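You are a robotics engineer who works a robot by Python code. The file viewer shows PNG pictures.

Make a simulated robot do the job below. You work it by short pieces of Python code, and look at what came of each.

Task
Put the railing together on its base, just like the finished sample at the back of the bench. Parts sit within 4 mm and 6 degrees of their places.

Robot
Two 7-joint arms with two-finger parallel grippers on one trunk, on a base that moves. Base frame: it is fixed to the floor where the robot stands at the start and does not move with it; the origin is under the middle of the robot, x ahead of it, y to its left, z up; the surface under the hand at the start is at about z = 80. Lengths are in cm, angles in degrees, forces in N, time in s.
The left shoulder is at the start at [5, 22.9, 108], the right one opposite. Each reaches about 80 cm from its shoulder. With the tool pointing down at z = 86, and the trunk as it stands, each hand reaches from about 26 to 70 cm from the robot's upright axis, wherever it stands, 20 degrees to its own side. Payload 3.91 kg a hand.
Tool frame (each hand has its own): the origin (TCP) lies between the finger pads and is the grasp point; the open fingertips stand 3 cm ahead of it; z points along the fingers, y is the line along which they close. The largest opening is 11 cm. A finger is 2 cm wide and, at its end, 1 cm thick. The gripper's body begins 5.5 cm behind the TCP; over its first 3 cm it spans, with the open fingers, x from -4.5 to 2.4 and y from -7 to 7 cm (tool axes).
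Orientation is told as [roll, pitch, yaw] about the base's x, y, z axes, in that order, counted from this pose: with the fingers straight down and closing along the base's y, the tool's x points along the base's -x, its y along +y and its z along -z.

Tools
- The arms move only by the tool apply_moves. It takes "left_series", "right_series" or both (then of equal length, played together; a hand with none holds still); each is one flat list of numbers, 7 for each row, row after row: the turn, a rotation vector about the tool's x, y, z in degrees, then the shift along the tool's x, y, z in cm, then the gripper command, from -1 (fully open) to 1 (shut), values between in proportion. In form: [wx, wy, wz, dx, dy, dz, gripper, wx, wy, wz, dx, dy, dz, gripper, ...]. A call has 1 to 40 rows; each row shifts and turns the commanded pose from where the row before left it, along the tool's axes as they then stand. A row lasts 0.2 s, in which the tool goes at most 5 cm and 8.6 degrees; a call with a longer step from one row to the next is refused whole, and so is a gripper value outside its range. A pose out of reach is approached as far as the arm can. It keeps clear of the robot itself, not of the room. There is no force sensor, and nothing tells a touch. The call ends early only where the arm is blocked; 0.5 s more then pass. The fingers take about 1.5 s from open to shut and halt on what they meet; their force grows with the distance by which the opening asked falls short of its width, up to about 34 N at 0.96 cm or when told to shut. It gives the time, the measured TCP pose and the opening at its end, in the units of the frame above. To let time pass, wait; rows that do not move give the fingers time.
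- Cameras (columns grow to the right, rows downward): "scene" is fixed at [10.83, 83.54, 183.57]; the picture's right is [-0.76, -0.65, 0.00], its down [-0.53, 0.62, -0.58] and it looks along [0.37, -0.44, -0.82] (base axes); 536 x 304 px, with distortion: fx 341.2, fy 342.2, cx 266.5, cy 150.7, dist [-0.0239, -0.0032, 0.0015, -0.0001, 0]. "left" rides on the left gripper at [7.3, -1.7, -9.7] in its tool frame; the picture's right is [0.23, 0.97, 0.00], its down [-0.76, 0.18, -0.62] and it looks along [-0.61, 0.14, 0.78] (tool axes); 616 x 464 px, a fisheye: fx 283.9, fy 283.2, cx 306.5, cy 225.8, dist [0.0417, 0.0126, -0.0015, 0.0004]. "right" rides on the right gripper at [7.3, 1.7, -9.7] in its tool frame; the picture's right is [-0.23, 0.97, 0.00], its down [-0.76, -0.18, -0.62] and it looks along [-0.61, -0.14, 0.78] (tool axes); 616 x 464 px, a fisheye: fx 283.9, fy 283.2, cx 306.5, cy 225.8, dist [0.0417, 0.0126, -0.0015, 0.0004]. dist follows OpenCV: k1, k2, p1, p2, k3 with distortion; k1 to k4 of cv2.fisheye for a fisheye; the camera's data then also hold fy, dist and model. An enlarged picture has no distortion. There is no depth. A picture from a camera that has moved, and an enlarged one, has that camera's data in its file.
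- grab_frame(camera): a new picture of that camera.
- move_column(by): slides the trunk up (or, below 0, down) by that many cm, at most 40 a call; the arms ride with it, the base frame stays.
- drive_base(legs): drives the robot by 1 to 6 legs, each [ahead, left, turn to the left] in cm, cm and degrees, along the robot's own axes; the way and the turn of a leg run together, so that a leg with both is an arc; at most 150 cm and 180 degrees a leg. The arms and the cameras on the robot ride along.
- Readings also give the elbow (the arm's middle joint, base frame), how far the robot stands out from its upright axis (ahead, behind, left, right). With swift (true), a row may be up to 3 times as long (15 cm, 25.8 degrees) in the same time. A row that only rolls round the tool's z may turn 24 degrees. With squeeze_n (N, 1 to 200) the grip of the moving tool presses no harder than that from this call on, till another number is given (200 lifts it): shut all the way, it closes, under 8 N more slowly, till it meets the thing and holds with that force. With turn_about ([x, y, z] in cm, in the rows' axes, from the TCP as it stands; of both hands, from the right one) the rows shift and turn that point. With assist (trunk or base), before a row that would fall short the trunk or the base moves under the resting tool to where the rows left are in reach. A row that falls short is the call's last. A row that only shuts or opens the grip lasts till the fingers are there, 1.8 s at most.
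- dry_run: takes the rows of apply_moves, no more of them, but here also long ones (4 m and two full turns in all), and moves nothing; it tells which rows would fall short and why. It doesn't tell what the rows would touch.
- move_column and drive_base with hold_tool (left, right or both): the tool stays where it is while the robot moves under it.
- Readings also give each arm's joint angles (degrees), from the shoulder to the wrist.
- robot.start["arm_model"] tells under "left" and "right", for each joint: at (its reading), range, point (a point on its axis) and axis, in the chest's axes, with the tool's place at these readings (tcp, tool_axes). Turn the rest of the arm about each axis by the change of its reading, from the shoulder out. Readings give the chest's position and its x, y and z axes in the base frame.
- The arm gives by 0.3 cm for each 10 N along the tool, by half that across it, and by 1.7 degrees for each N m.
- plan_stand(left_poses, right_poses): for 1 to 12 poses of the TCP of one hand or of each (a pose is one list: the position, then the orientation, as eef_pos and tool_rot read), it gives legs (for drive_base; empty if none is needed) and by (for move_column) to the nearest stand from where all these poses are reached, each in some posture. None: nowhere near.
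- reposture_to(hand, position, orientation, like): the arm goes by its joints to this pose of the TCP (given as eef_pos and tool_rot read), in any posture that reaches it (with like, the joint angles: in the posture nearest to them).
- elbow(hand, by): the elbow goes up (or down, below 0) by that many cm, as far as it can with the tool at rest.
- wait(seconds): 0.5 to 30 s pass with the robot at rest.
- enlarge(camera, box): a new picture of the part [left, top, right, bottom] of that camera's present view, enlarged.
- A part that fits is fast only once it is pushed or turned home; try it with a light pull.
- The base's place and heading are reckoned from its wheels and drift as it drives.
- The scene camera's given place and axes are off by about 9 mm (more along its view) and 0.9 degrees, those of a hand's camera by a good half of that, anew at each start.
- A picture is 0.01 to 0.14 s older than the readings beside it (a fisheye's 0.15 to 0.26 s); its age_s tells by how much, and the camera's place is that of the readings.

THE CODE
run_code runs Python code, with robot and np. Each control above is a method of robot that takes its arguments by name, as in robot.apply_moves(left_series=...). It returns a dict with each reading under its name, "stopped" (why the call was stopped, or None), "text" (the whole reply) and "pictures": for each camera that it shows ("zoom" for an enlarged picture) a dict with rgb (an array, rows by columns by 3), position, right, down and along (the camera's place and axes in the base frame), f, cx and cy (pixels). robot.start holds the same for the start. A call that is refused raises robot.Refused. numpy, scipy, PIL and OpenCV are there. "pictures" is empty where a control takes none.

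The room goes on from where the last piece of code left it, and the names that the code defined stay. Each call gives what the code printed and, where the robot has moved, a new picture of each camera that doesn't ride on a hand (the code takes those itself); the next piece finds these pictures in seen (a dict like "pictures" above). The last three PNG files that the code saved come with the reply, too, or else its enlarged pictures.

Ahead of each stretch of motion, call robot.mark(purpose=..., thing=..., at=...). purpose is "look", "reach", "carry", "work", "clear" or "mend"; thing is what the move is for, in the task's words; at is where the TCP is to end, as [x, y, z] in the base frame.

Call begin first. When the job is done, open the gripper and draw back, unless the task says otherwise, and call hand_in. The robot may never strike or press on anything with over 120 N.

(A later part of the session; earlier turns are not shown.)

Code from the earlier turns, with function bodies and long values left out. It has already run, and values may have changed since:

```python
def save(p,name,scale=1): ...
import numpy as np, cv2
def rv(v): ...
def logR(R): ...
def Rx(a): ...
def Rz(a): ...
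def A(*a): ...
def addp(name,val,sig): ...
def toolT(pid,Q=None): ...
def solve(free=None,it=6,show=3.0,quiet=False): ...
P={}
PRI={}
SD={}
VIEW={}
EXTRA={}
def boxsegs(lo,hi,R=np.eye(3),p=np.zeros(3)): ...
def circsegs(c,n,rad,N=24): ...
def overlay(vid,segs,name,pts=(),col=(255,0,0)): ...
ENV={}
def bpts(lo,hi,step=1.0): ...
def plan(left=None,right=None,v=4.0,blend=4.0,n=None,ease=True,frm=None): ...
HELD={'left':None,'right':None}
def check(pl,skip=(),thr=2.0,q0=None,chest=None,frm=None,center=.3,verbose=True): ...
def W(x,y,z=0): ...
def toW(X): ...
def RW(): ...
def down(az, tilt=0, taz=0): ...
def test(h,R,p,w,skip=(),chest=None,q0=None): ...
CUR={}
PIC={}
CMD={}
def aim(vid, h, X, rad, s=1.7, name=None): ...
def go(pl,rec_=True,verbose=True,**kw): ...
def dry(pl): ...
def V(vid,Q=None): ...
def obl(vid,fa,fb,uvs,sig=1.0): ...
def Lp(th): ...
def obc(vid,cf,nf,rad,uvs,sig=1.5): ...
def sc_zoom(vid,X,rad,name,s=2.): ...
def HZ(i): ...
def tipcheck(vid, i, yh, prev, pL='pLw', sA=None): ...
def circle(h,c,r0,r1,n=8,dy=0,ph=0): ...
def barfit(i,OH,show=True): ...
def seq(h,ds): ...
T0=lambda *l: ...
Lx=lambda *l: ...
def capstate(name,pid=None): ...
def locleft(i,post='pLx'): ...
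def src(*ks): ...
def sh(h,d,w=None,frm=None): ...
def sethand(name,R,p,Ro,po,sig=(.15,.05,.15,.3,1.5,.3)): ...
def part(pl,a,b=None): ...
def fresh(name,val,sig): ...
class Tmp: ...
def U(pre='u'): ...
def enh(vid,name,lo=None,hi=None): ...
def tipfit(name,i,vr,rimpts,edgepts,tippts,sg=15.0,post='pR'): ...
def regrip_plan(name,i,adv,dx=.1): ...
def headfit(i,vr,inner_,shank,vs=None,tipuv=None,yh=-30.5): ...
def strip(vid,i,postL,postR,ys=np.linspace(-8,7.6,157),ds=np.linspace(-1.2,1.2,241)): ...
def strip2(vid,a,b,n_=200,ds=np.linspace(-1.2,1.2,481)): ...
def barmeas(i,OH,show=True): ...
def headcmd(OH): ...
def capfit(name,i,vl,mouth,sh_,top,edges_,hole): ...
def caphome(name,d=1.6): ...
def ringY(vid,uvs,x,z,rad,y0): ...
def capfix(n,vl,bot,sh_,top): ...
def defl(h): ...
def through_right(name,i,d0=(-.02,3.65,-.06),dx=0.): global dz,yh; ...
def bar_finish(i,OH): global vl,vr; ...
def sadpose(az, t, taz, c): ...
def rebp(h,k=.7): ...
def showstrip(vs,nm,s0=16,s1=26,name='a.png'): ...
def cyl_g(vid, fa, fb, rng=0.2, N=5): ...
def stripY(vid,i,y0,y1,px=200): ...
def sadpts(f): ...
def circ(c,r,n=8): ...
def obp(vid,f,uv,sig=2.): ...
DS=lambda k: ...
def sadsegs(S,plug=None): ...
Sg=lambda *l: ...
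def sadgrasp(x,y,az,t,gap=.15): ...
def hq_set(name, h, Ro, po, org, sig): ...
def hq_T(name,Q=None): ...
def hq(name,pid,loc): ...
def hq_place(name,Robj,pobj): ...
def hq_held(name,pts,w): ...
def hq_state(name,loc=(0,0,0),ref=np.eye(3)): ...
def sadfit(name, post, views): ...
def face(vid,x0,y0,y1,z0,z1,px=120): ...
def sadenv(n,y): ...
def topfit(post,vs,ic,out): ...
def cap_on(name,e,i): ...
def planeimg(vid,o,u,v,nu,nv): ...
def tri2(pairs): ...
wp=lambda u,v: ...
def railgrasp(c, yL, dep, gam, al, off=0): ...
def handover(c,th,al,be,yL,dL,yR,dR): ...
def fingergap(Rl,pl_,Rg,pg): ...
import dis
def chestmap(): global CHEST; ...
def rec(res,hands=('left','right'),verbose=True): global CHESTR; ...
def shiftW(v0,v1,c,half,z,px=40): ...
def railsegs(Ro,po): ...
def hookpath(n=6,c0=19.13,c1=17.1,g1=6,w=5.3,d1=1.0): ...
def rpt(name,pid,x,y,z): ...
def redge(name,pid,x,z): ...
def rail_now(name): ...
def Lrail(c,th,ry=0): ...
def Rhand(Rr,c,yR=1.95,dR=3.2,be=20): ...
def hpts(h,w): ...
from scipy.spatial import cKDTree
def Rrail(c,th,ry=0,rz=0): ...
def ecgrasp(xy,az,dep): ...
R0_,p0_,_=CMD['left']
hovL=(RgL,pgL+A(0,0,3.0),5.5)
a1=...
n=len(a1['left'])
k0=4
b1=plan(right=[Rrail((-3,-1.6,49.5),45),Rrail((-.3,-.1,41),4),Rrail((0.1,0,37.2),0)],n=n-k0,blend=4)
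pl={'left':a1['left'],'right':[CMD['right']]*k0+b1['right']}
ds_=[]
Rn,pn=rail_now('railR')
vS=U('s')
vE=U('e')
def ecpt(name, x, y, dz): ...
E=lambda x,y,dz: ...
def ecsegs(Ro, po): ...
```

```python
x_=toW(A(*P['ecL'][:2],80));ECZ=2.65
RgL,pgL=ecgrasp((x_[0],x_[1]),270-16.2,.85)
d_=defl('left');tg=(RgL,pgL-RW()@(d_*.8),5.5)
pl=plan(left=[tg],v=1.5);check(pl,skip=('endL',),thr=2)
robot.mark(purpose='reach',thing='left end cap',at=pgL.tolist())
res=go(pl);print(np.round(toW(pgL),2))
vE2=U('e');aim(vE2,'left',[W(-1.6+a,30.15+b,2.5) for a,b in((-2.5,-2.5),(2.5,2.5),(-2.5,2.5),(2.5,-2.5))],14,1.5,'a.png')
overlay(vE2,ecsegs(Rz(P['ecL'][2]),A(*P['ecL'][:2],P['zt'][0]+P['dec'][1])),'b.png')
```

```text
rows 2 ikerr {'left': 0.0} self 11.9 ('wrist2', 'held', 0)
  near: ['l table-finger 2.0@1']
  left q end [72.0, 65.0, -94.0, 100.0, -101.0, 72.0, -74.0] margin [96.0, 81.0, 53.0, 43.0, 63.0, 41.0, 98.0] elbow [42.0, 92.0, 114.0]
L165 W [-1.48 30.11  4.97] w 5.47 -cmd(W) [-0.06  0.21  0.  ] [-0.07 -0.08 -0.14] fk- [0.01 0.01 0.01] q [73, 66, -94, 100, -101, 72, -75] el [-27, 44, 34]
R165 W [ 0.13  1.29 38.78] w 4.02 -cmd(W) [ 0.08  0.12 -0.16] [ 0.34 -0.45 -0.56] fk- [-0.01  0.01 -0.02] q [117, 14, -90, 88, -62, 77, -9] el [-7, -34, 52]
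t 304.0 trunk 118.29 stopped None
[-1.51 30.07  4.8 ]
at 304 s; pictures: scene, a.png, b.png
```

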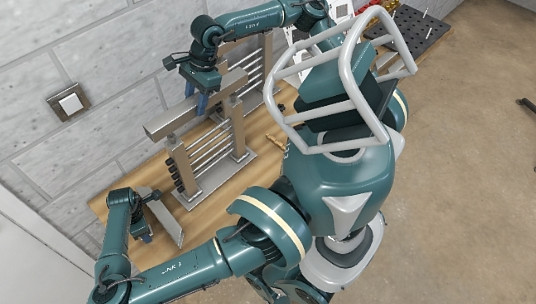

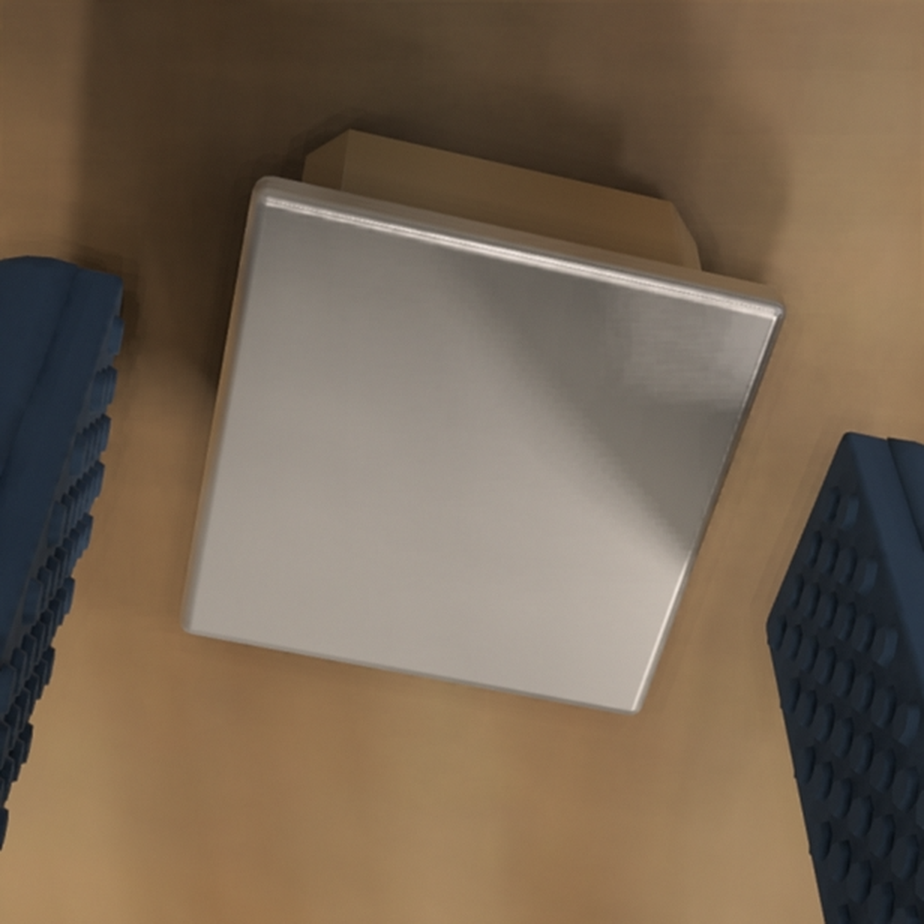

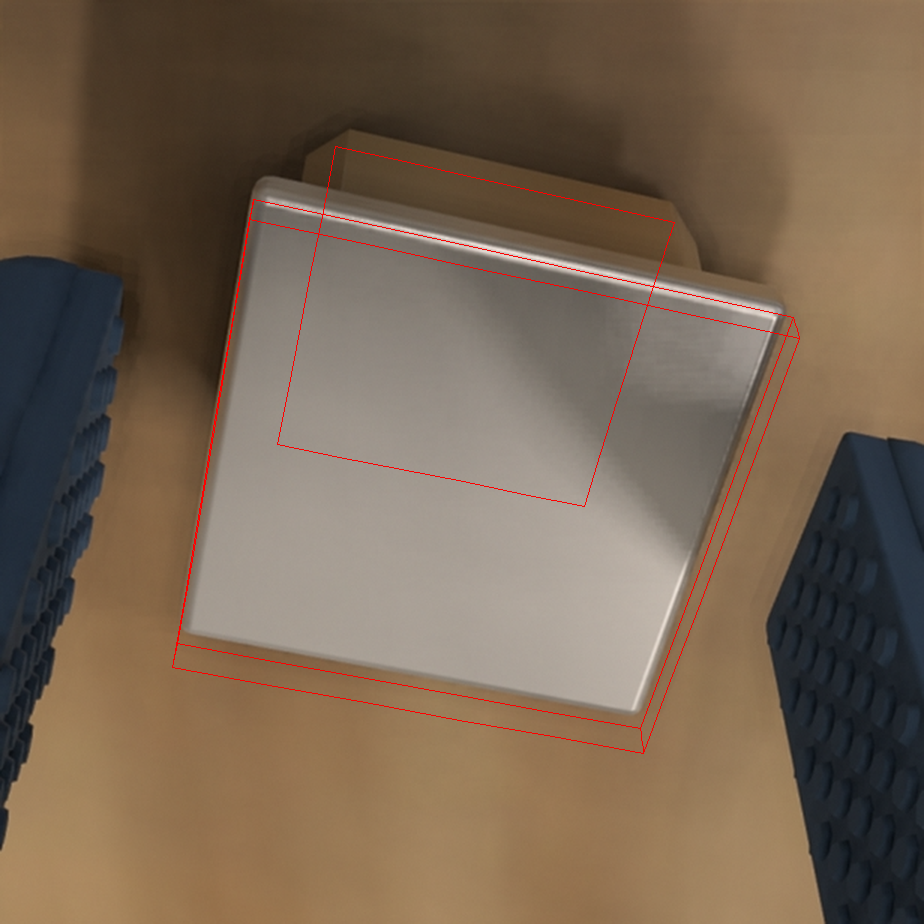

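```python
def ec_obs1():
    obl(vE,E(1,-1,.2),E(1,1,.2),[(253,225),(218,450),(186,655)],1.)
    obl(vE,E(-1,-1,.15),E(-1,1,.15),[(779,350),(715,540),(648,748)],1.)
    obl(vE,E(-1,.985,.04),E(1,.985,.04),[(197,673),(632,759)],1.)
    obl(vE,E(-1,-.985,.3),E(1,-.985,.3),[(277,199),(768,314)],1.5)
    obp(vE,E(1,-1,None),(353,166),2.);obp(vE,E(-1,-1,None),(676,242),2.)
with Tmp():
    ec_obs1()
    obl(vE2,E(1,-1,.2),E(1,1,.2),[(249,205),(216,410),(183,618)],1.)
    obl(vE2,E(-1,-1,.15),E(-1,1,.15),[(782,325),(715,515),(644,705)],1.)
    obl(vE2,E(-1,.985,.04),E(1,.985,.04),[(195,636),(628,714)],1.)
    obl(vE2,E(-1,-.985,.3),E(1,-.985,.3),[(277,176),(770,288)],1.5)
    obp(vE2,E(1,-1,None),(351,129),2.);obp(vE2,E(-1,-1,None),(670,201),2.)
    fresh('dec',A(2.0,2.5,1.4),A(.05,.3,.2))
    solve(free=['ecL','dec','pose_L164','pose_L165'],quiet=True)
print(np.round(P['dec'],2),np.round(toW(A(*P['ecL'][:2],80)),2),P['ecL'][2]-P['base'][2],np.round(P['pose_L164'],2),np.round(P['pose_L165'],2))
print(np.round(toW(toolT('L165')[1]),2))
overlay(vE2,ecsegs(Rz(P['ecL'][2]),A(*P['ecL'][:2],P['zt'][0]+P['dec'][1])),'b.png')
```

```text
[1.97 2.81 1.41] [-1.52 29.96 -0.03] -16.107554611002936 [-0.01 -0.06 -0.12 -0.01 -0.02  0.01] [ 0.01  0.06  0.14 -0.01 -0.01 -0.01]
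[-1.47 30.17  5.1 ]
at 304 s; pictures: b.png
```

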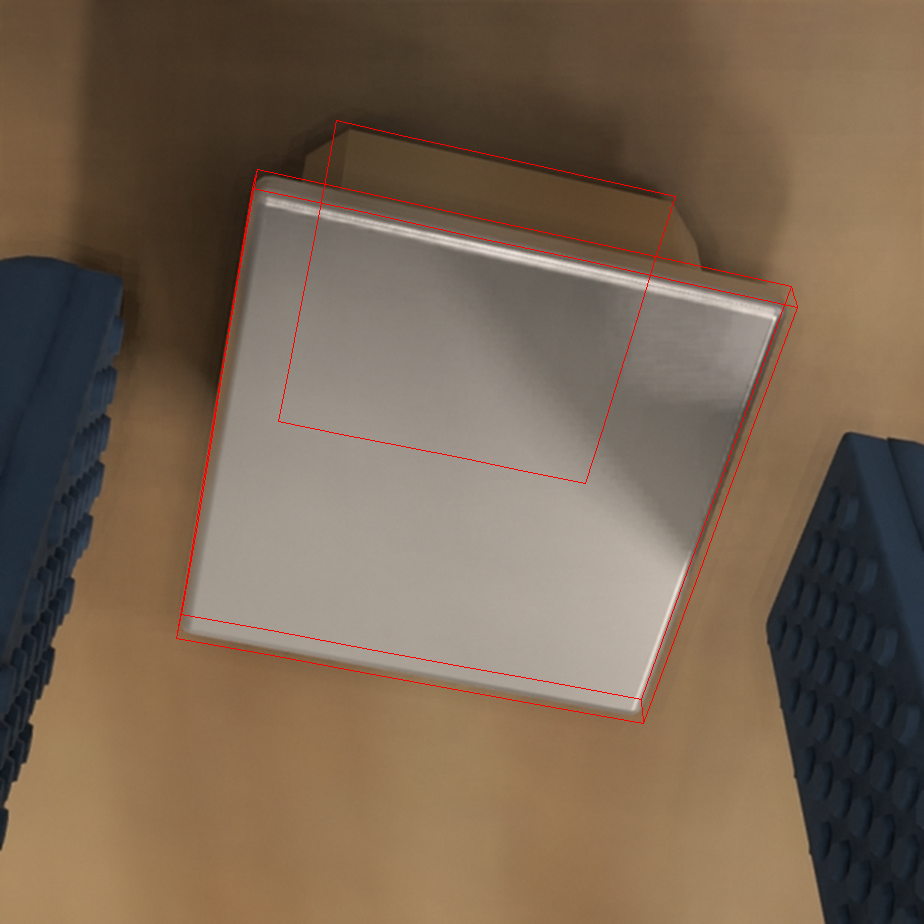

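```python
def ec_obs2():
    return [obl(vE2,E(1,-1,.2),E(1,1,.2),[(249,205),(216,410),(183,618)],1.),
    obl(vE2,E(-1,-1,.15),E(-1,1,.15),[(782,325),(715,515),(644,705)],1.),
    obl(vE2,E(-1,.985,.04),E(1,.985,.04),[(195,636),(628,714)],1.),
    obl(vE2,E(-1,-.985,.3),E(1,-.985,.3),[(277,176),(770,288)],1.5)]
with Tmp():
    print(ec_obs2())
print([k for k in VIEW if VIEW[k]['cam']=='scene'][-8:], VIEW[vE]['pid'],VIEW[vE2]['pid'],VIEW[vE]['s'],V(vE)['f'],V(vE2)['f'])
for v in (vE,vE2):
    q=V(v);g=VIEW[v]['pic'];print(np.round(toW(q['position']),2),np.round(toW(g['position']),2),np.round(q['along'],4),np.round(g['along'],4))
print(PRI['dec'],PRI['ecL'])
print([k for k in EXTRA if k.endswith((vE,vE2))])
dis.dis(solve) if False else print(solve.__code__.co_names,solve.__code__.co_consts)
```

```text
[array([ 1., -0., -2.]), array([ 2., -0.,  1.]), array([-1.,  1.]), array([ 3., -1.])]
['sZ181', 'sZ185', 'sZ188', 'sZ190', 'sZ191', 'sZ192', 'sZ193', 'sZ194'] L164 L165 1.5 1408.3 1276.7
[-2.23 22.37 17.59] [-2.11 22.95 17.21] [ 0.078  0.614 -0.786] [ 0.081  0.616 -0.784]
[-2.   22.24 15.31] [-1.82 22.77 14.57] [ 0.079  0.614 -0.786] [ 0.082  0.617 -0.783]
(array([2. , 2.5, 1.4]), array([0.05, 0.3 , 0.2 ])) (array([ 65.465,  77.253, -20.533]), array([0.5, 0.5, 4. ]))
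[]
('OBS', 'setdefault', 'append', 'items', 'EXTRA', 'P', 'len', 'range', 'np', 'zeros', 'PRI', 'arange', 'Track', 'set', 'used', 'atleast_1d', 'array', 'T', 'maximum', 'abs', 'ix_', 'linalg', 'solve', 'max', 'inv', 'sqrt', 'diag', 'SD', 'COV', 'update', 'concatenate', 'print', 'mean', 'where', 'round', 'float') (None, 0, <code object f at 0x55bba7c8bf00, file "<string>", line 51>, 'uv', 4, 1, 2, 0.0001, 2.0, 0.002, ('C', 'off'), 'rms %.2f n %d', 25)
at 304 s; pictures: none, as the robot has not moved
```

```python
R,p,w=sh('left',(-.04,-.15,-.28))
res=go({'left':[(R,p,5.5),(R,p,0.)]},squeeze_n=200)
vE3=U('e');aim(vE3,'left',[W(-1.6+a,30.15+b,2.5) for a,b in((-2.5,-2.5),(2.5,2.5),(-2.5,2.5),(2.5,-2.5))],14,1.5,'a.png')
sc_zoom(U('s'),[W(-1.6,30.1,2.5)],12,'s.png')
```

```text
L166 W [-1.53 29.9   4.74] w 3.93 -cmd(W) [-0.07  0.15  0.06] [-0.1  -0.01 -0.11] fk- [ 0.06 -0.02  0.02] q [72, 65, -94, 100, -101, 71, -74] el [-27, 43, 34]
R166 W [ 0.12  1.28 38.78] w 4.02 -cmd(W) [ 0.07  0.12 -0.16] [ 0.31 -0.49 -0.57] fk- [ 0.    0.02 -0.02] q [117, 14, -90, 88, -62, 77, -9] el [-7, -34, 52]
t 305.2 trunk 118.28 stopped None
at 305 s; pictures: scene, a.png, s.png
```

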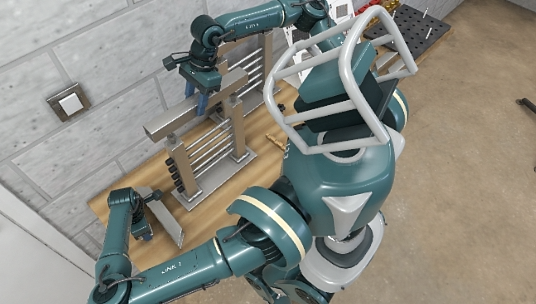

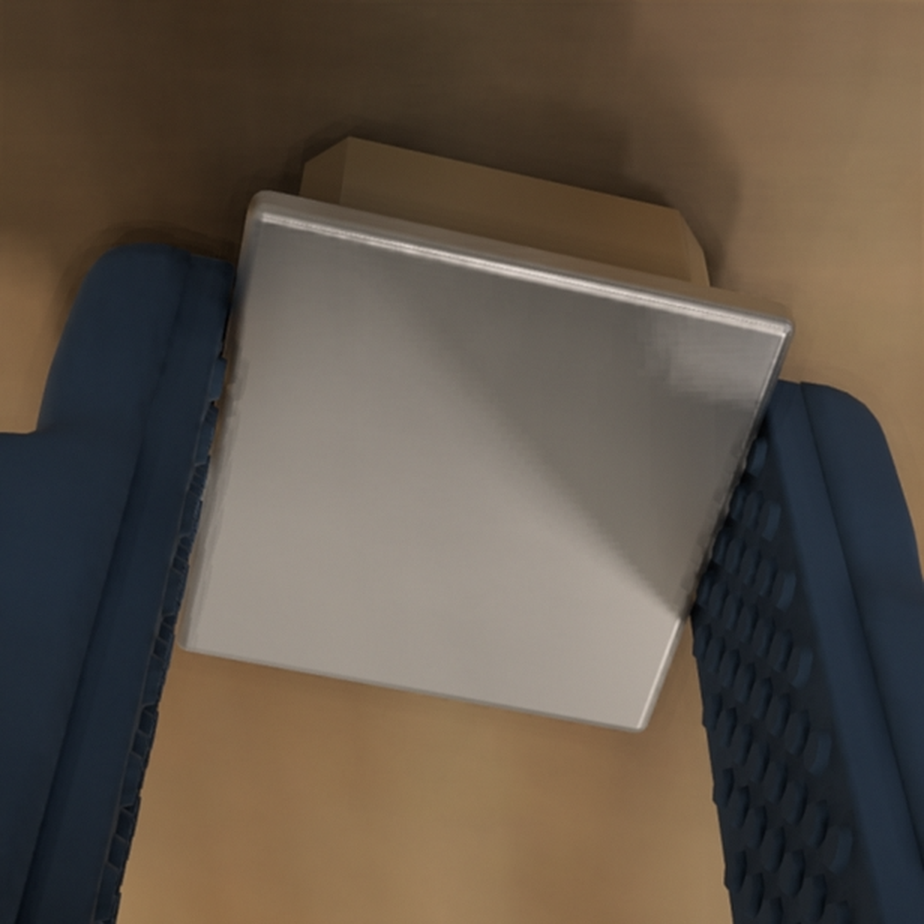

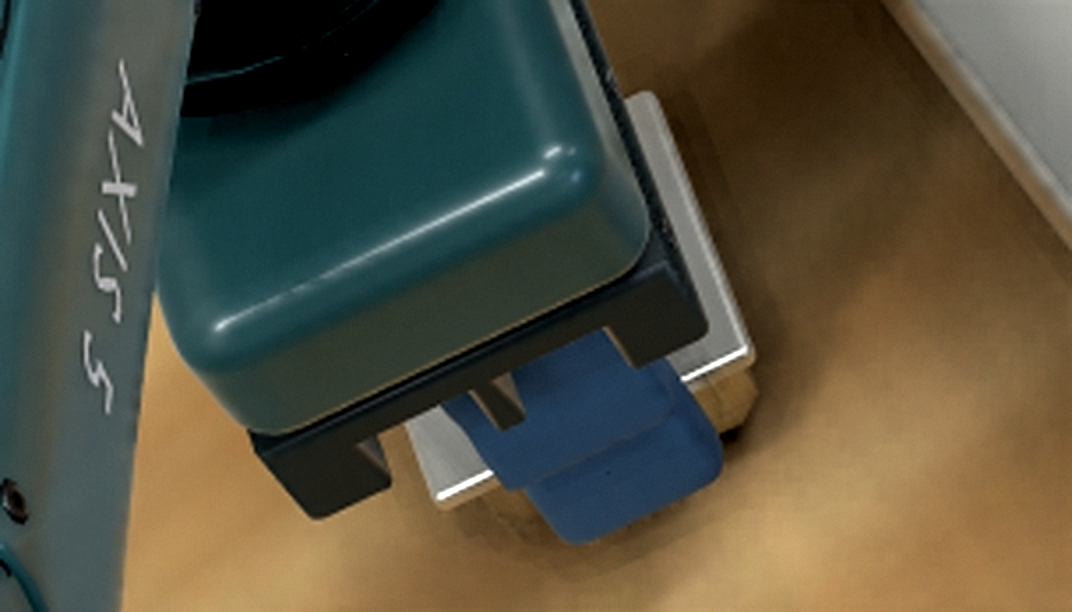

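```python
P['dec']=A(1.98,2.65,1.41);PRI['dec']=(P['dec'].copy(),A(.02,.15,.06))
hq_set('ecLh','left',Rz(P['ecL'][2]),A(*P['ecL'][:2],P['zt'][0]+2.65),(0,0,0),A(.3,.3,.3,1.5,1.5,1.))
def EH(name,pid,x,y,dz):
    return hq(name,pid,lambda Q:(x*Q['dec'][0],y*Q['dec'][0],-dz) if dz is not None else (x*Q['dec'][2],y*Q['dec'][2],-Q['dec'][1]))
H_=lambda x,y,dz:EH('ecLh',CUR['left'],x,y,dz)
with Tmp():
    obl(vE3,H_(1,-1,.2),H_(1,1,.2),[(246,220),(177,635)],1.)
    obl(vE3,H_(-1,-1,.15),H_(-1,1,.15),[(792,342),(652,718)],1.)
    obl(vE3,H_(-1,.985,.04),H_(1,.985,.04),[(190,654),(635,733)],1.)
    obl(vE3,H_(-1,-.985,.3),H_(1,-.985,.3),[(272,190),(780,304)],1.5)
    obp(vE3,H_(1,-1,None),(351,136),2.);obp(vE3,H_(-1,-1,None),(680,210),2.)
    solve(free=['ecLh','dec'],quiet=True)
print(np.round(P['dec'],2),np.round(P['ecLh'],2));hq_state('ecLh')
ECPTS=np.vstack([bpts(A(-2,-2,-.33),A(2,2,0),.5),bpts(A(-1.62,-1.62,-2.7),A(1.62,1.62,-.33),.5)])
hq_held('ecLh',ECPTS,3.93);ENV.pop('endL',None)
R,p,w=CMD['left']
pl=plan(left=[sh('left',(0,0,4)),(RW()@Rz(-8)@Rx(-45)@down(270),W(-.8,28,18),0.),(Lp(96),W(0,24,28),0.)],v=3.6,blend=4)
check(pl,thr=4);dry(pl)
test('left',Lp(90),W(0,18.3,34.4),0)
```

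```text
[1.98 2.83 1.4 ] [-0.01 -0.01  1.92  0.14  1.32  0.18]
ecLh at [-1.52 29.91  2.83] rot [  0.32   1.29 -15.92]
rows 18 ikerr {'left': 0.0} self 6.2 ('held', 'held', 17)
  near: ['l table-held 1.3@0', 'l mitreL-held 2.5@0', 'l table-finger 2.9@0', 'l mitreL-finger 3.2@0']
  left q end [58.0, 69.0, -69.0, 81.0, -2.0, 85.0, -102.0] margin [94.0, 77.0, 54.0, 43.0, 63.0, 28.0, 70.0] elbow [39.0, 93.0, 112.0]
dry: every row is in reach
left marg 42 [67.0, 70.0, -68.0, 94.0, -8.0, 73.0, -89.0] [39.0, 93.0, 114.0] [(3.2, ('sadAd', 'finger')), (3.7, ('sadAp', 'finger')), (4.3, ('sadA', 'finger')), (4.7, ('postL', 'finger'))]
at 305 s; pictures: scene
```

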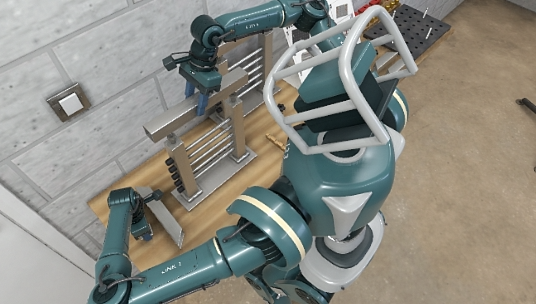

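```python
robot.mark(purpose='carry',thing='left end cap',at=W(0,24,28).tolist())
res=go(pl)
save(PIC['left'],'l.png',1.6)
Rn,pn=rail_now('railR')
vP=U('p');aim(vP,'left',[W(a,16,z) for a in(-3,3) for z in (29,38)],6,1.5,'a.png')
def pinsegs(y,x=0): return circsegs(W(x,y,32.4),A(0,0,1.),1.25)+circsegs(W(x,y,33.3),A(0,0,1.),.54)+circsegs(W(x,y,33.9),A(0,0,1.),.28)+boxsegs(A(-2,-2,0),A(2,2,.4),RW(),W(x,y,29.42))
overlay(vP,railsegs(Rn@Rx(180),pn)+pinsegs(11.05)+pinsegs(-11.01,-.07),'b.png')
```

```text
L167 W [ 0.04 23.99 28.  ] w 3.93 -cmd(W) [ 0.04 -0.01 -0.  ] [-0.17  0.01 -0.11] fk- [0.05 0.   0.02] q [62, 69, -75, 80, 0, 86, -103] el [-29, 44, 33]
R167 W [ 0.11  1.3  38.78] w 4.02 -cmd(W) [ 0.06  0.14 -0.15] [ 0.25 -0.42 -0.59] fk- [-0.04  0.03 -0.01] q [116, 14, -90, 88, -62, 77, -9] el [-7, -34, 52]
t 309.2 trunk 118.38 stopped None
at 309 s; pictures: scene, l.png, a.png, b.png
```

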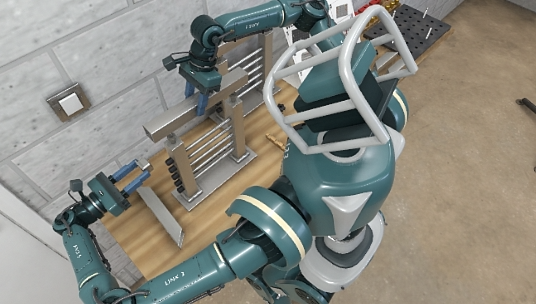

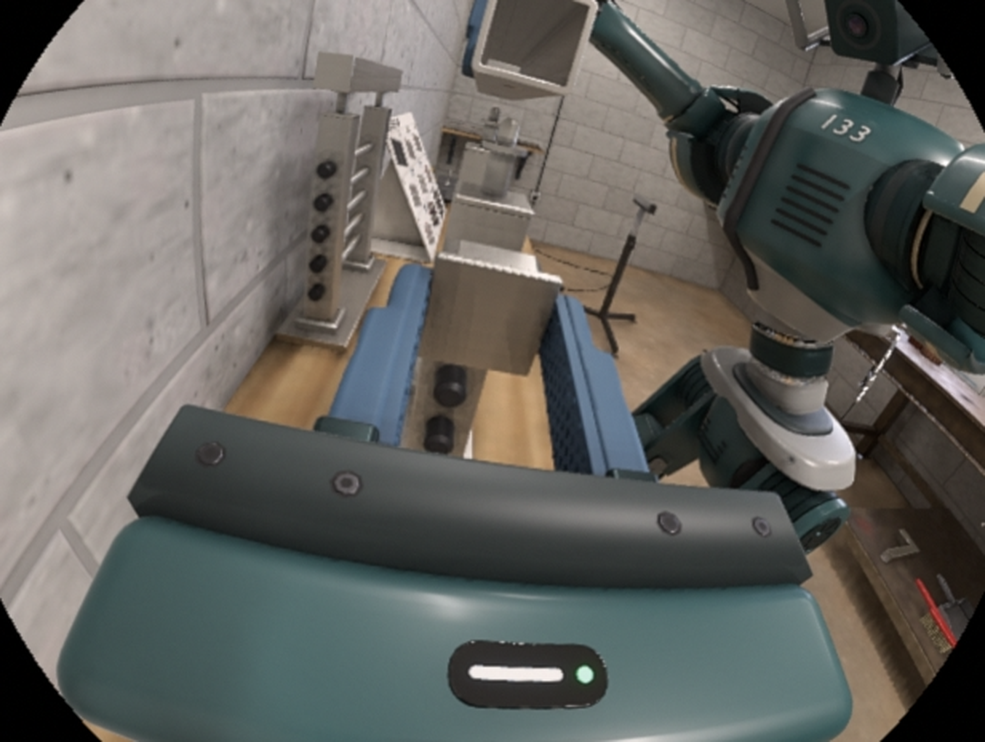

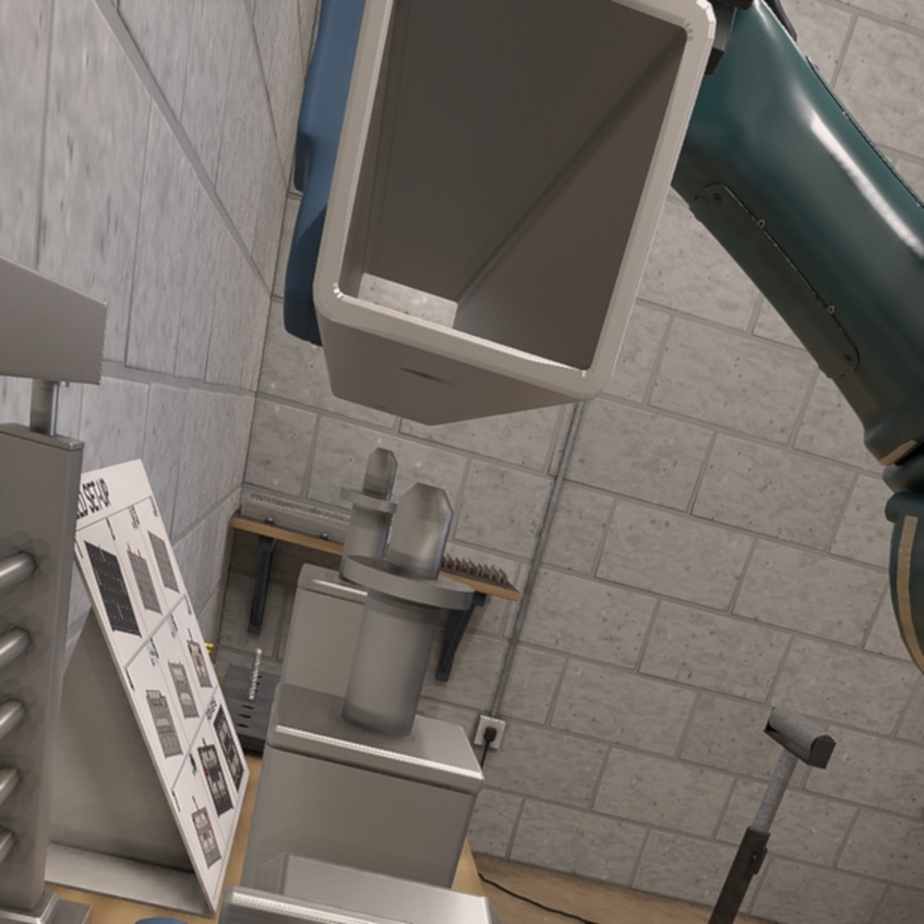

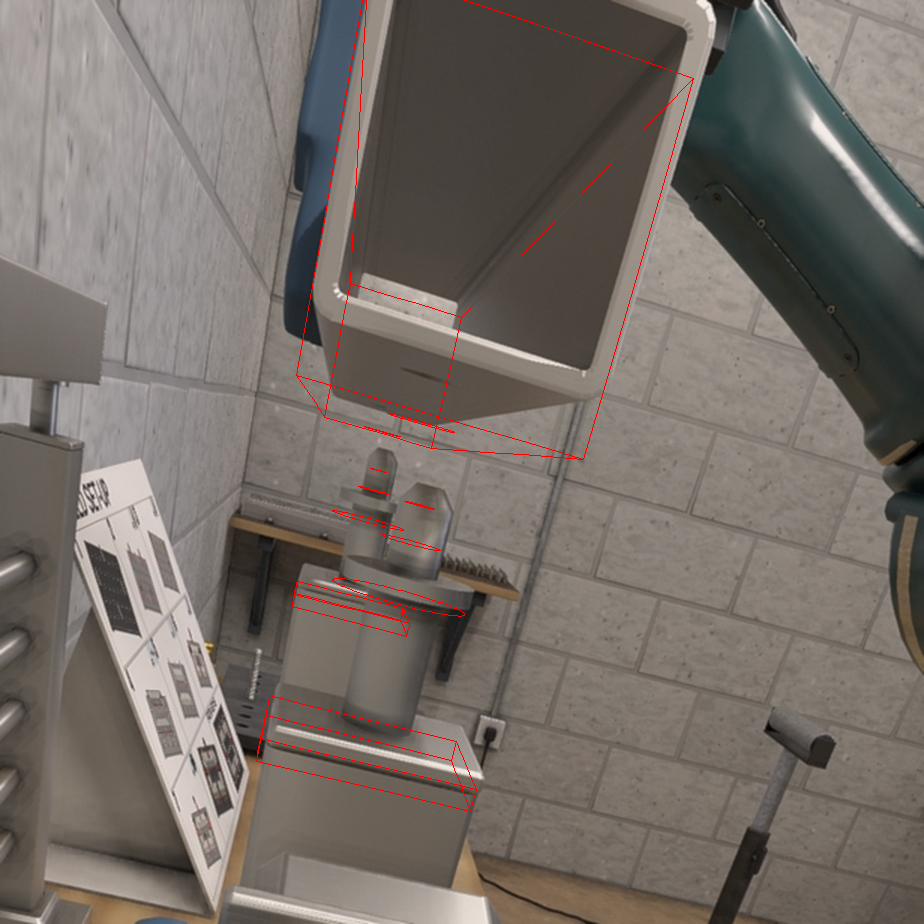

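```python
vP2=U('p');aim(vP2,'left',[W(a,11,z) for a in(-2.3,2.6) for z in (32,37)],3,1.5,'a.png');enh(vP2,'a.png')
vS1=U('s');sc_zoom(vS1,[W(0,16,37),W(0,11,29.5)],9,'s1.png')
vS3=U('s');sc_zoom(vS3,[W(0,-16,37),W(0,-11,29.5)],9,'s2.png')
```

```text
at 309 s; pictures: a.png, s1.png, s2.png
```

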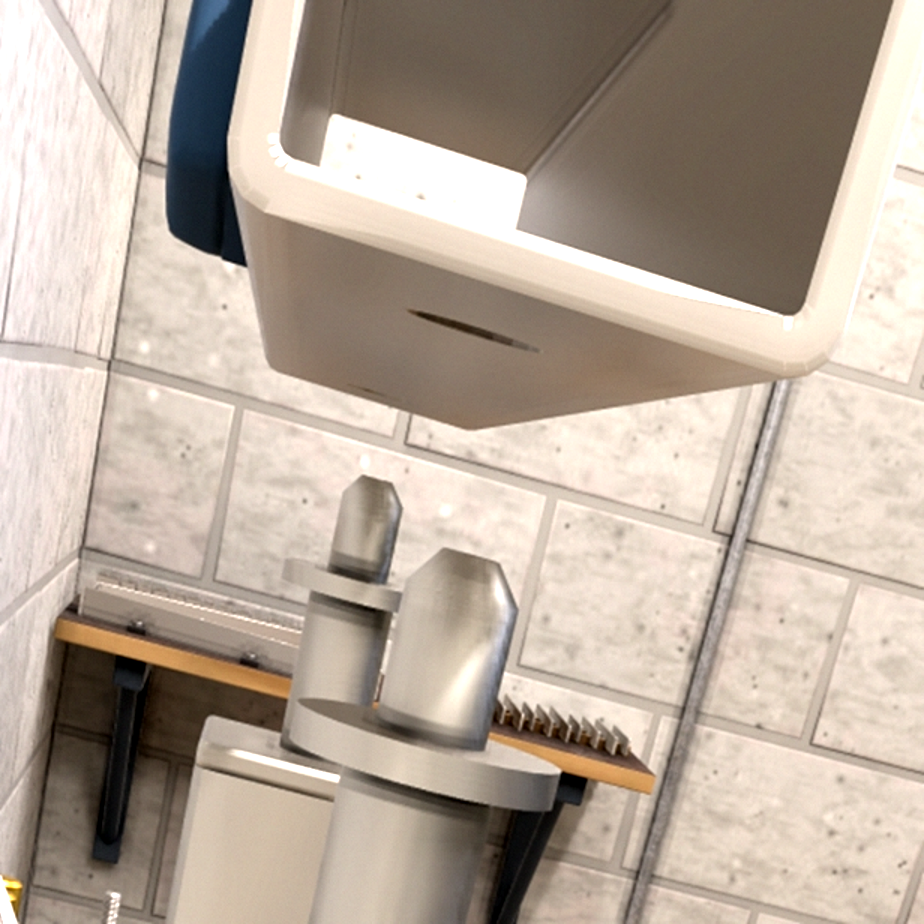

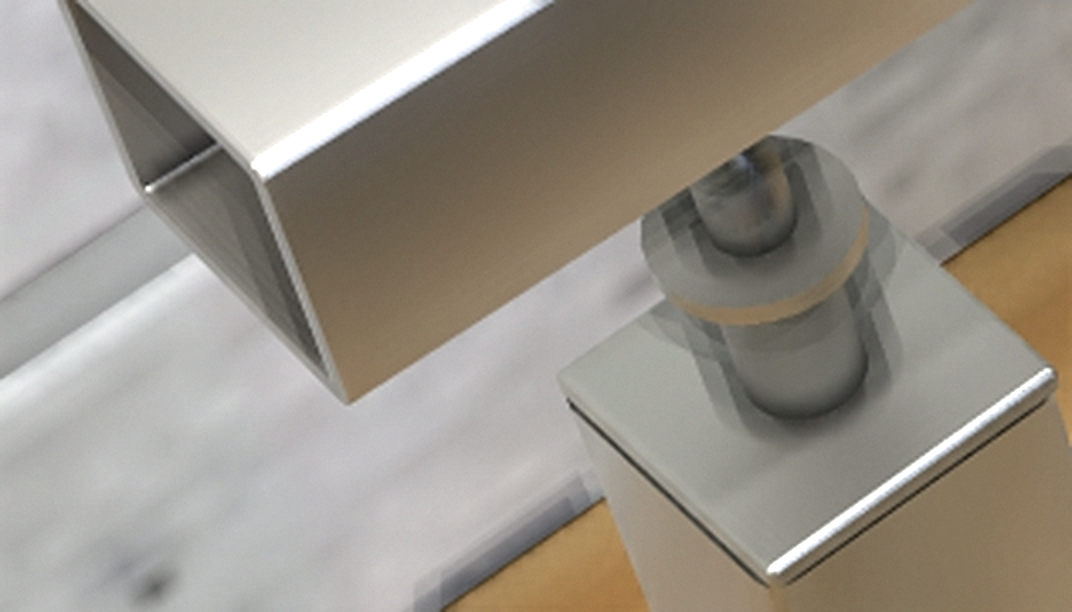

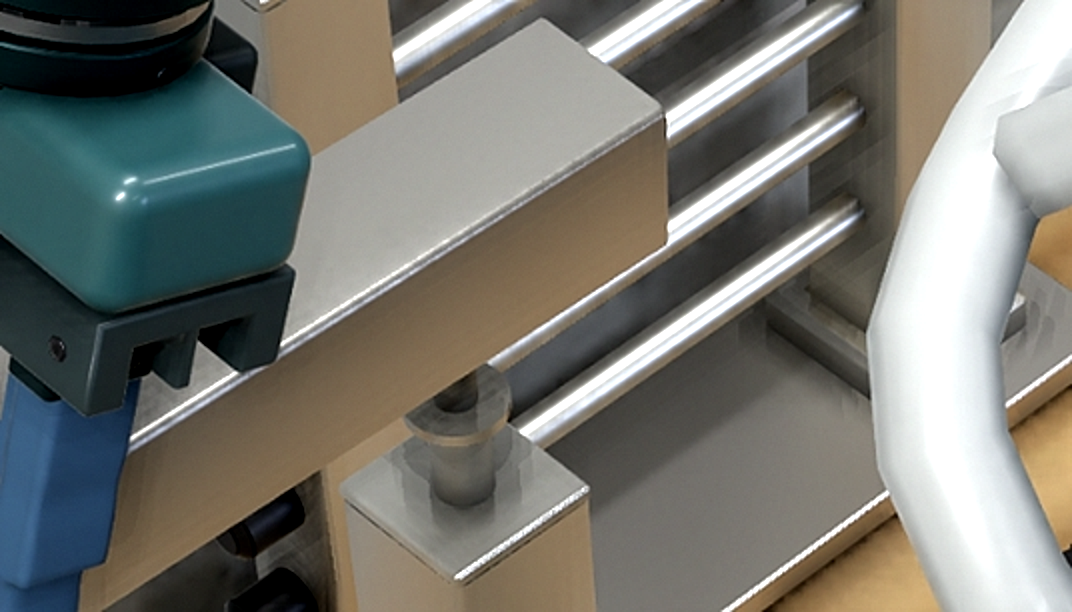

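```python
addp('pinL',A(0,11.05,29.78),A(.15,.15,.1));addp('pinR',A(-.07,-11.01,29.8),A(.15,.15,.1));addp('dpin',A(2.65,1.6,1.25,.54),A(.15,.2,.05,.03))
def PN(nm,x=0,y=0,lev=0):
    return lambda Q:W(Q[nm][0]+(x(Q) if callable(x) else x),Q[nm][1]+y,Q[nm][2]+(0,Q['dpin'][0],Q['dpin'][0]+Q['dpin'][1],40)[lev])
def railobs_scene(n_,pid,vS1,vS3):
    r=lambda x,y,z:hq(n_,pid,(x,y,z));e=1.91
    obl(vS1,r(-e,16,-e),r(-e,-16,-e),[(356,400),(970,3)],2.)
    obl(vS1,r(-2,15.97,2),r(-2,15.97,-2),[(270,188),(349,396)],2.)
    obl(vS1,r(2,15.97,2),r(-2,15.97,2),[(80,3),(253,160)],2.)
    obl(vS1,r(1.97,16,2),r(1.97,16,-2),[(58,3),(140,190)],2.)
    obl(vS1,r(2,16,-1.97),r(-2,16,-1.97),[(148,204),(342,402)],2.)
    obl(vS3,r(2,-15.98,1.98),r(-2,-15.98,1.98),[(548,22),(658,103)],1.5)
    obl(vS3,r(-1.98,-15.98,2),r(-1.98,-15.98,-2),[(666,125),(666,236)],1.5)
    obl(vS3,r(e,16,e),r(e,-16,e),[(315,155),(536,21)],1.5)
    obl(vS3,r(-e,16,-e),r(-e,-16,-e),[(658,250),(495,355),(330,465)],1.5)
def pinobs_scene(vS1,vS3):
    for v,nm,cs,rim in ((vS1,'pinL',[(559,377),(775,575),(1054,372)],[(640,237),(660,280),(700,303),(745,309),(800,292),(845,252),(866,205),(850,168),(815,143)]),(vS3,'pinR',[(342,487),(458,579),(588,488)],[(405,418),(425,434),(460,436),(495,422),(510,395),(500,372)])):
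        for (a,b),uv in zip(((1,1),(-1,1),(-1,-1)),cs): obp(v,PN(nm,a*1.96,b*1.96),uv,3.)
        obc(v,PN(nm,lev=1),PN(nm,lev=3),lambda Q:Q['dpin'][2],rim,2.)
n_='railR';pid=CUR['right'];fresh(n_,P[n_].copy(),A(.3,.3,.3,3,2,1.5))
r=lambda x,y,z:hq(n_,pid,(x,y,z))
fresh('pose_'+CUR['left'],np.zeros(6),A(.1,.1,.15,.5,.5,.3))
with Tmp():
    railobs_scene(n_,pid,vS1,vS3);pinobs_scene(vS1,vS3)
    obp(vP2,r(0,11,-2),(474,331),1.);obp(vP2,r(0,-11,-2),(372,393),3.)
    obl(vP2,r(2,15.95,2),r(2,15.95,-2),[(252,5),(229,138)],1.5);obl(vP2,r(-2,15.95,2),r(-2,15.95,-2),[(922,72),(839,342)],1.5)
    obl(vP2,r(2,15.93,-2),r(-2,15.93,-2),[(272,213),(772,371)],1.5);obl(vP2,r(2,-15.95,-2),r(-2,-15.95,-2),[(280,372),(464,429)],1.)
    obl(vP2,r(2,-16,1.68),r(-2,-16,1.68),[(338,116),(522,175)],1.5);obl(vP2,r(-1.68,-16,2),r(-1.68,-16,-2),[(527,184),(517,228)],1.);obl(vP2,r(1.68,-16,2),r(1.68,-16,-2),[(329,122),(320,164)],1.)
    obp(vP2,PN('pinL',lev=2),(471,554.5),1.);obp(vP2,PN('pinL',lev=1),(429.5,735.5),1.5);obp(vP2,PN('pinR',lev=2),(378,479),1.);obp(vP2,PN('pinR',lev=1),(358,573),1.5)
    obp(vP,PN('pinL',1.95,1.95),(276,727),3.);obp(vP,PN('pinL',-1.95,1.95),(483,775),3.)
    solve(free=[n_,'pinL','pinR','dpin','pose_'+CUR['left']],quiet=False)
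print(np.round(P['pinL'],2),np.round(P['pinR'],2),np.round(P['dpin'],2),np.round(P['pose_'+CUR['left']],2));hq_state(n_)
print('holes',np.round(toW(r(0,11,-2)(P)),2),np.round(toW(r(0,-11,-2)(P)),2),np.round(SD[n_],2))
Rn,pn=rail_now('railR')
def pinsegs2(nm):
    x,y,z=P[nm];d=P['dpin'];return circsegs(W(x,y,z+d[0]),A(0,0,1.),d[2])+circsegs(W(x,y,z+d[0]+d[1]-.5),A(0,0,1.),.54)+circsegs(W(x,y,z+d[0]+d[1]),A(0,0,1.),.25)+boxsegs(A(-2,-2,-.35),A(2,2,0),RW(),W(x,y,z))
sg_=railsegs(Rn@Rx(180),pn)+pinsegs2('pinL')+pinsegs2('pinR')
overlay(vP2,sg_,'a.png');overlay(vS1,sg_,'s1.png')
vRr=U('r');aim(vRr,'right',[W(a,b,39) for a in(-4,4) for b in (0,13)],5,1.5,'r.png');overlay(vRr,sg_+boxsegs(A(-5,-16,0),A(5,16,1.3),RW(),W(0,0,0)),'r.png')
```

```text
rms 0.68 n 1185 [('z5', 'capR2', 3.6), ('b4', 'capR1', 3.8), ('k2', 'tip', -3.1), ('P676_pZ200', np.int64(0), 3.4)]
[-0.07 11.03 29.75] [ -0.14 -10.94  29.83] [2.77 1.39 1.2  0.54] [ 0.06  0.02 -0.16  0.64 -0.04 -0.06]
railR at [ 0.16  0.31 37.26] rot [ 0.87 -1.34 -0.66]
holes [ 0.33 11.34 35.43] [  0.08 -10.66  35.1 ] [0.03 0.04 0.04 0.12 0.36 0.1 ]
at 309 s; pictures: a.png, s1.png, r.png
```

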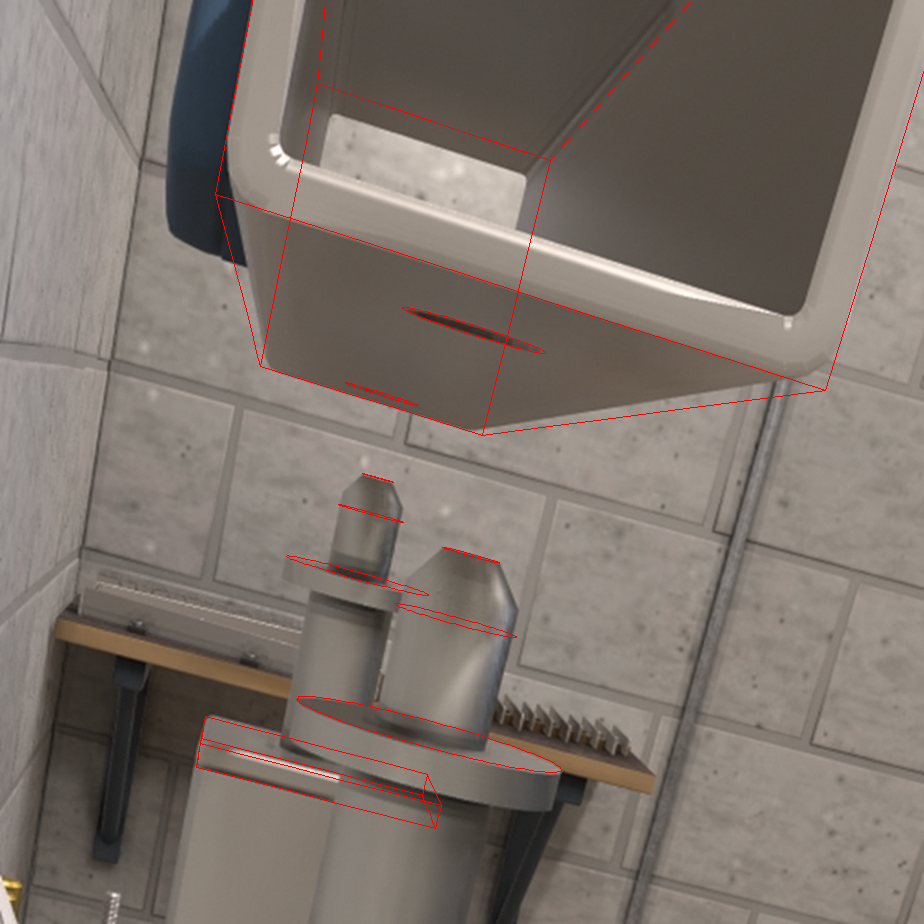

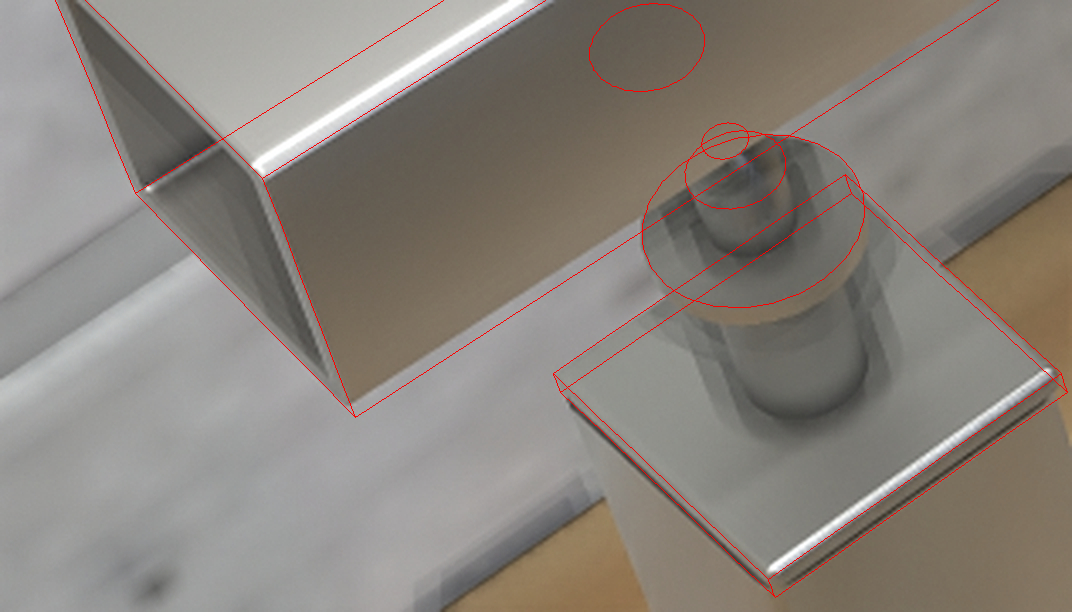

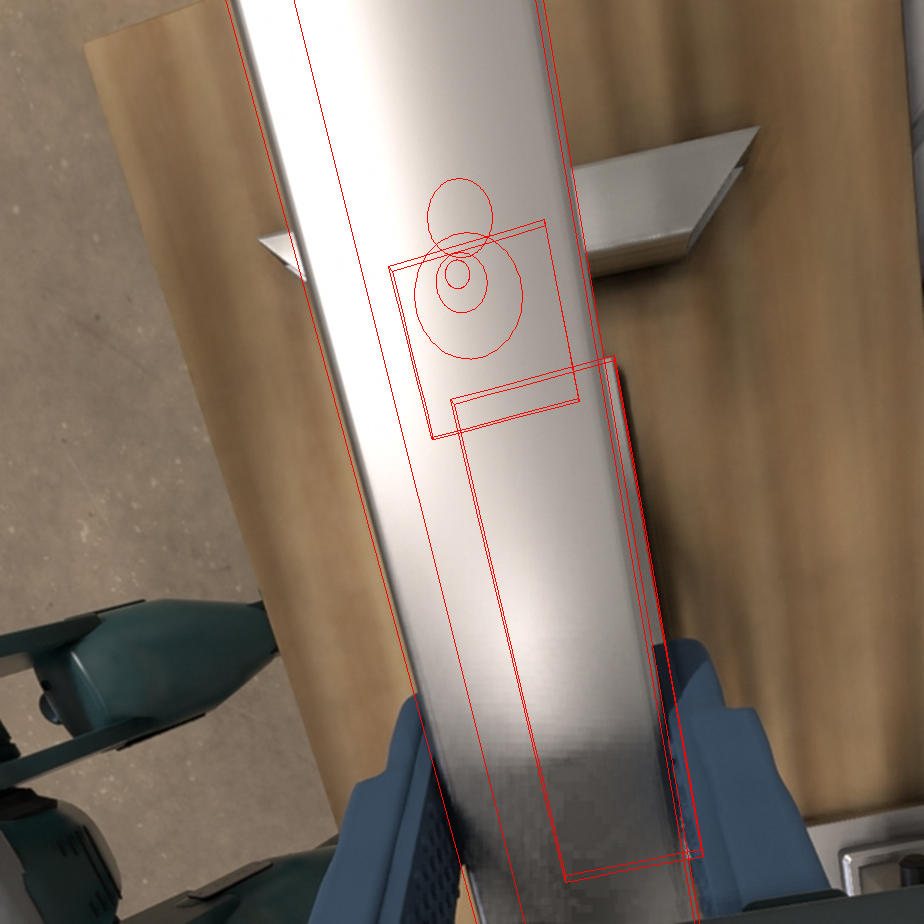

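```python
def railmove(c,rot=(0,0,0)):
    Rt,pt=hq_place('railR',RW()@rv(A(*rot)),W(*c));Rm,pm=toolT(CUR['right']);R,p,w=CMD['right']
    return (Rt@Rm.T@R,p+pt-pm,0.)
tg=railmove((-.11,.04,36.2),(0,-.2,-.18))
pl=plan(right=[tg],n=3)
robot.mark(purpose='carry',thing='handrail',at=hq_place('railR',RW(),W(-.1,.04,34.5))[1].tolist())
res=go(pl);hq_state('railR')
vP2=U('p');aim(vP2,'left',[W(a,11,z) for a in(-2.3,2.6) for z in (32,37)],3,1.5,'a.png');enh(vP2,'a.png')
vS1=U('s');sc_zoom(vS1,[W(0,16,37),W(0,11,29.5)],9,'s1.png')
vS3=U('s');sc_zoom(vS3,[W(0,-16,37),W(0,-11,29.5)],9,'s2.png')
```

```text
L168 W [ 0.05 24.02 28.  ] w 3.93 -cmd(W) [ 0.05  0.02 -0.  ] [-0.18  0.04 -0.12] fk- [0.04 0.02 0.04] q [62, 69, -75, 80, 0, 86, -103] el [-29, 44, 33]
R168 W [-0.16  1.08 37.7 ] w 4.02 -cmd(W) [ 0.04  0.17 -0.15] [ 0.24 -0.49 -0.55] fk- [-0.03  0.01 -0.03] q [116, 14, -90, 89, -62, 77, -9] el [-7, -34, 52]
t 310.2 trunk 118.41 stopped None
railR at [-0.13  0.07 36.2 ] rot [-0.01 -0.26 -0.13]
at 310 s; pictures: scene, a.png, s1.png, s2.png
```

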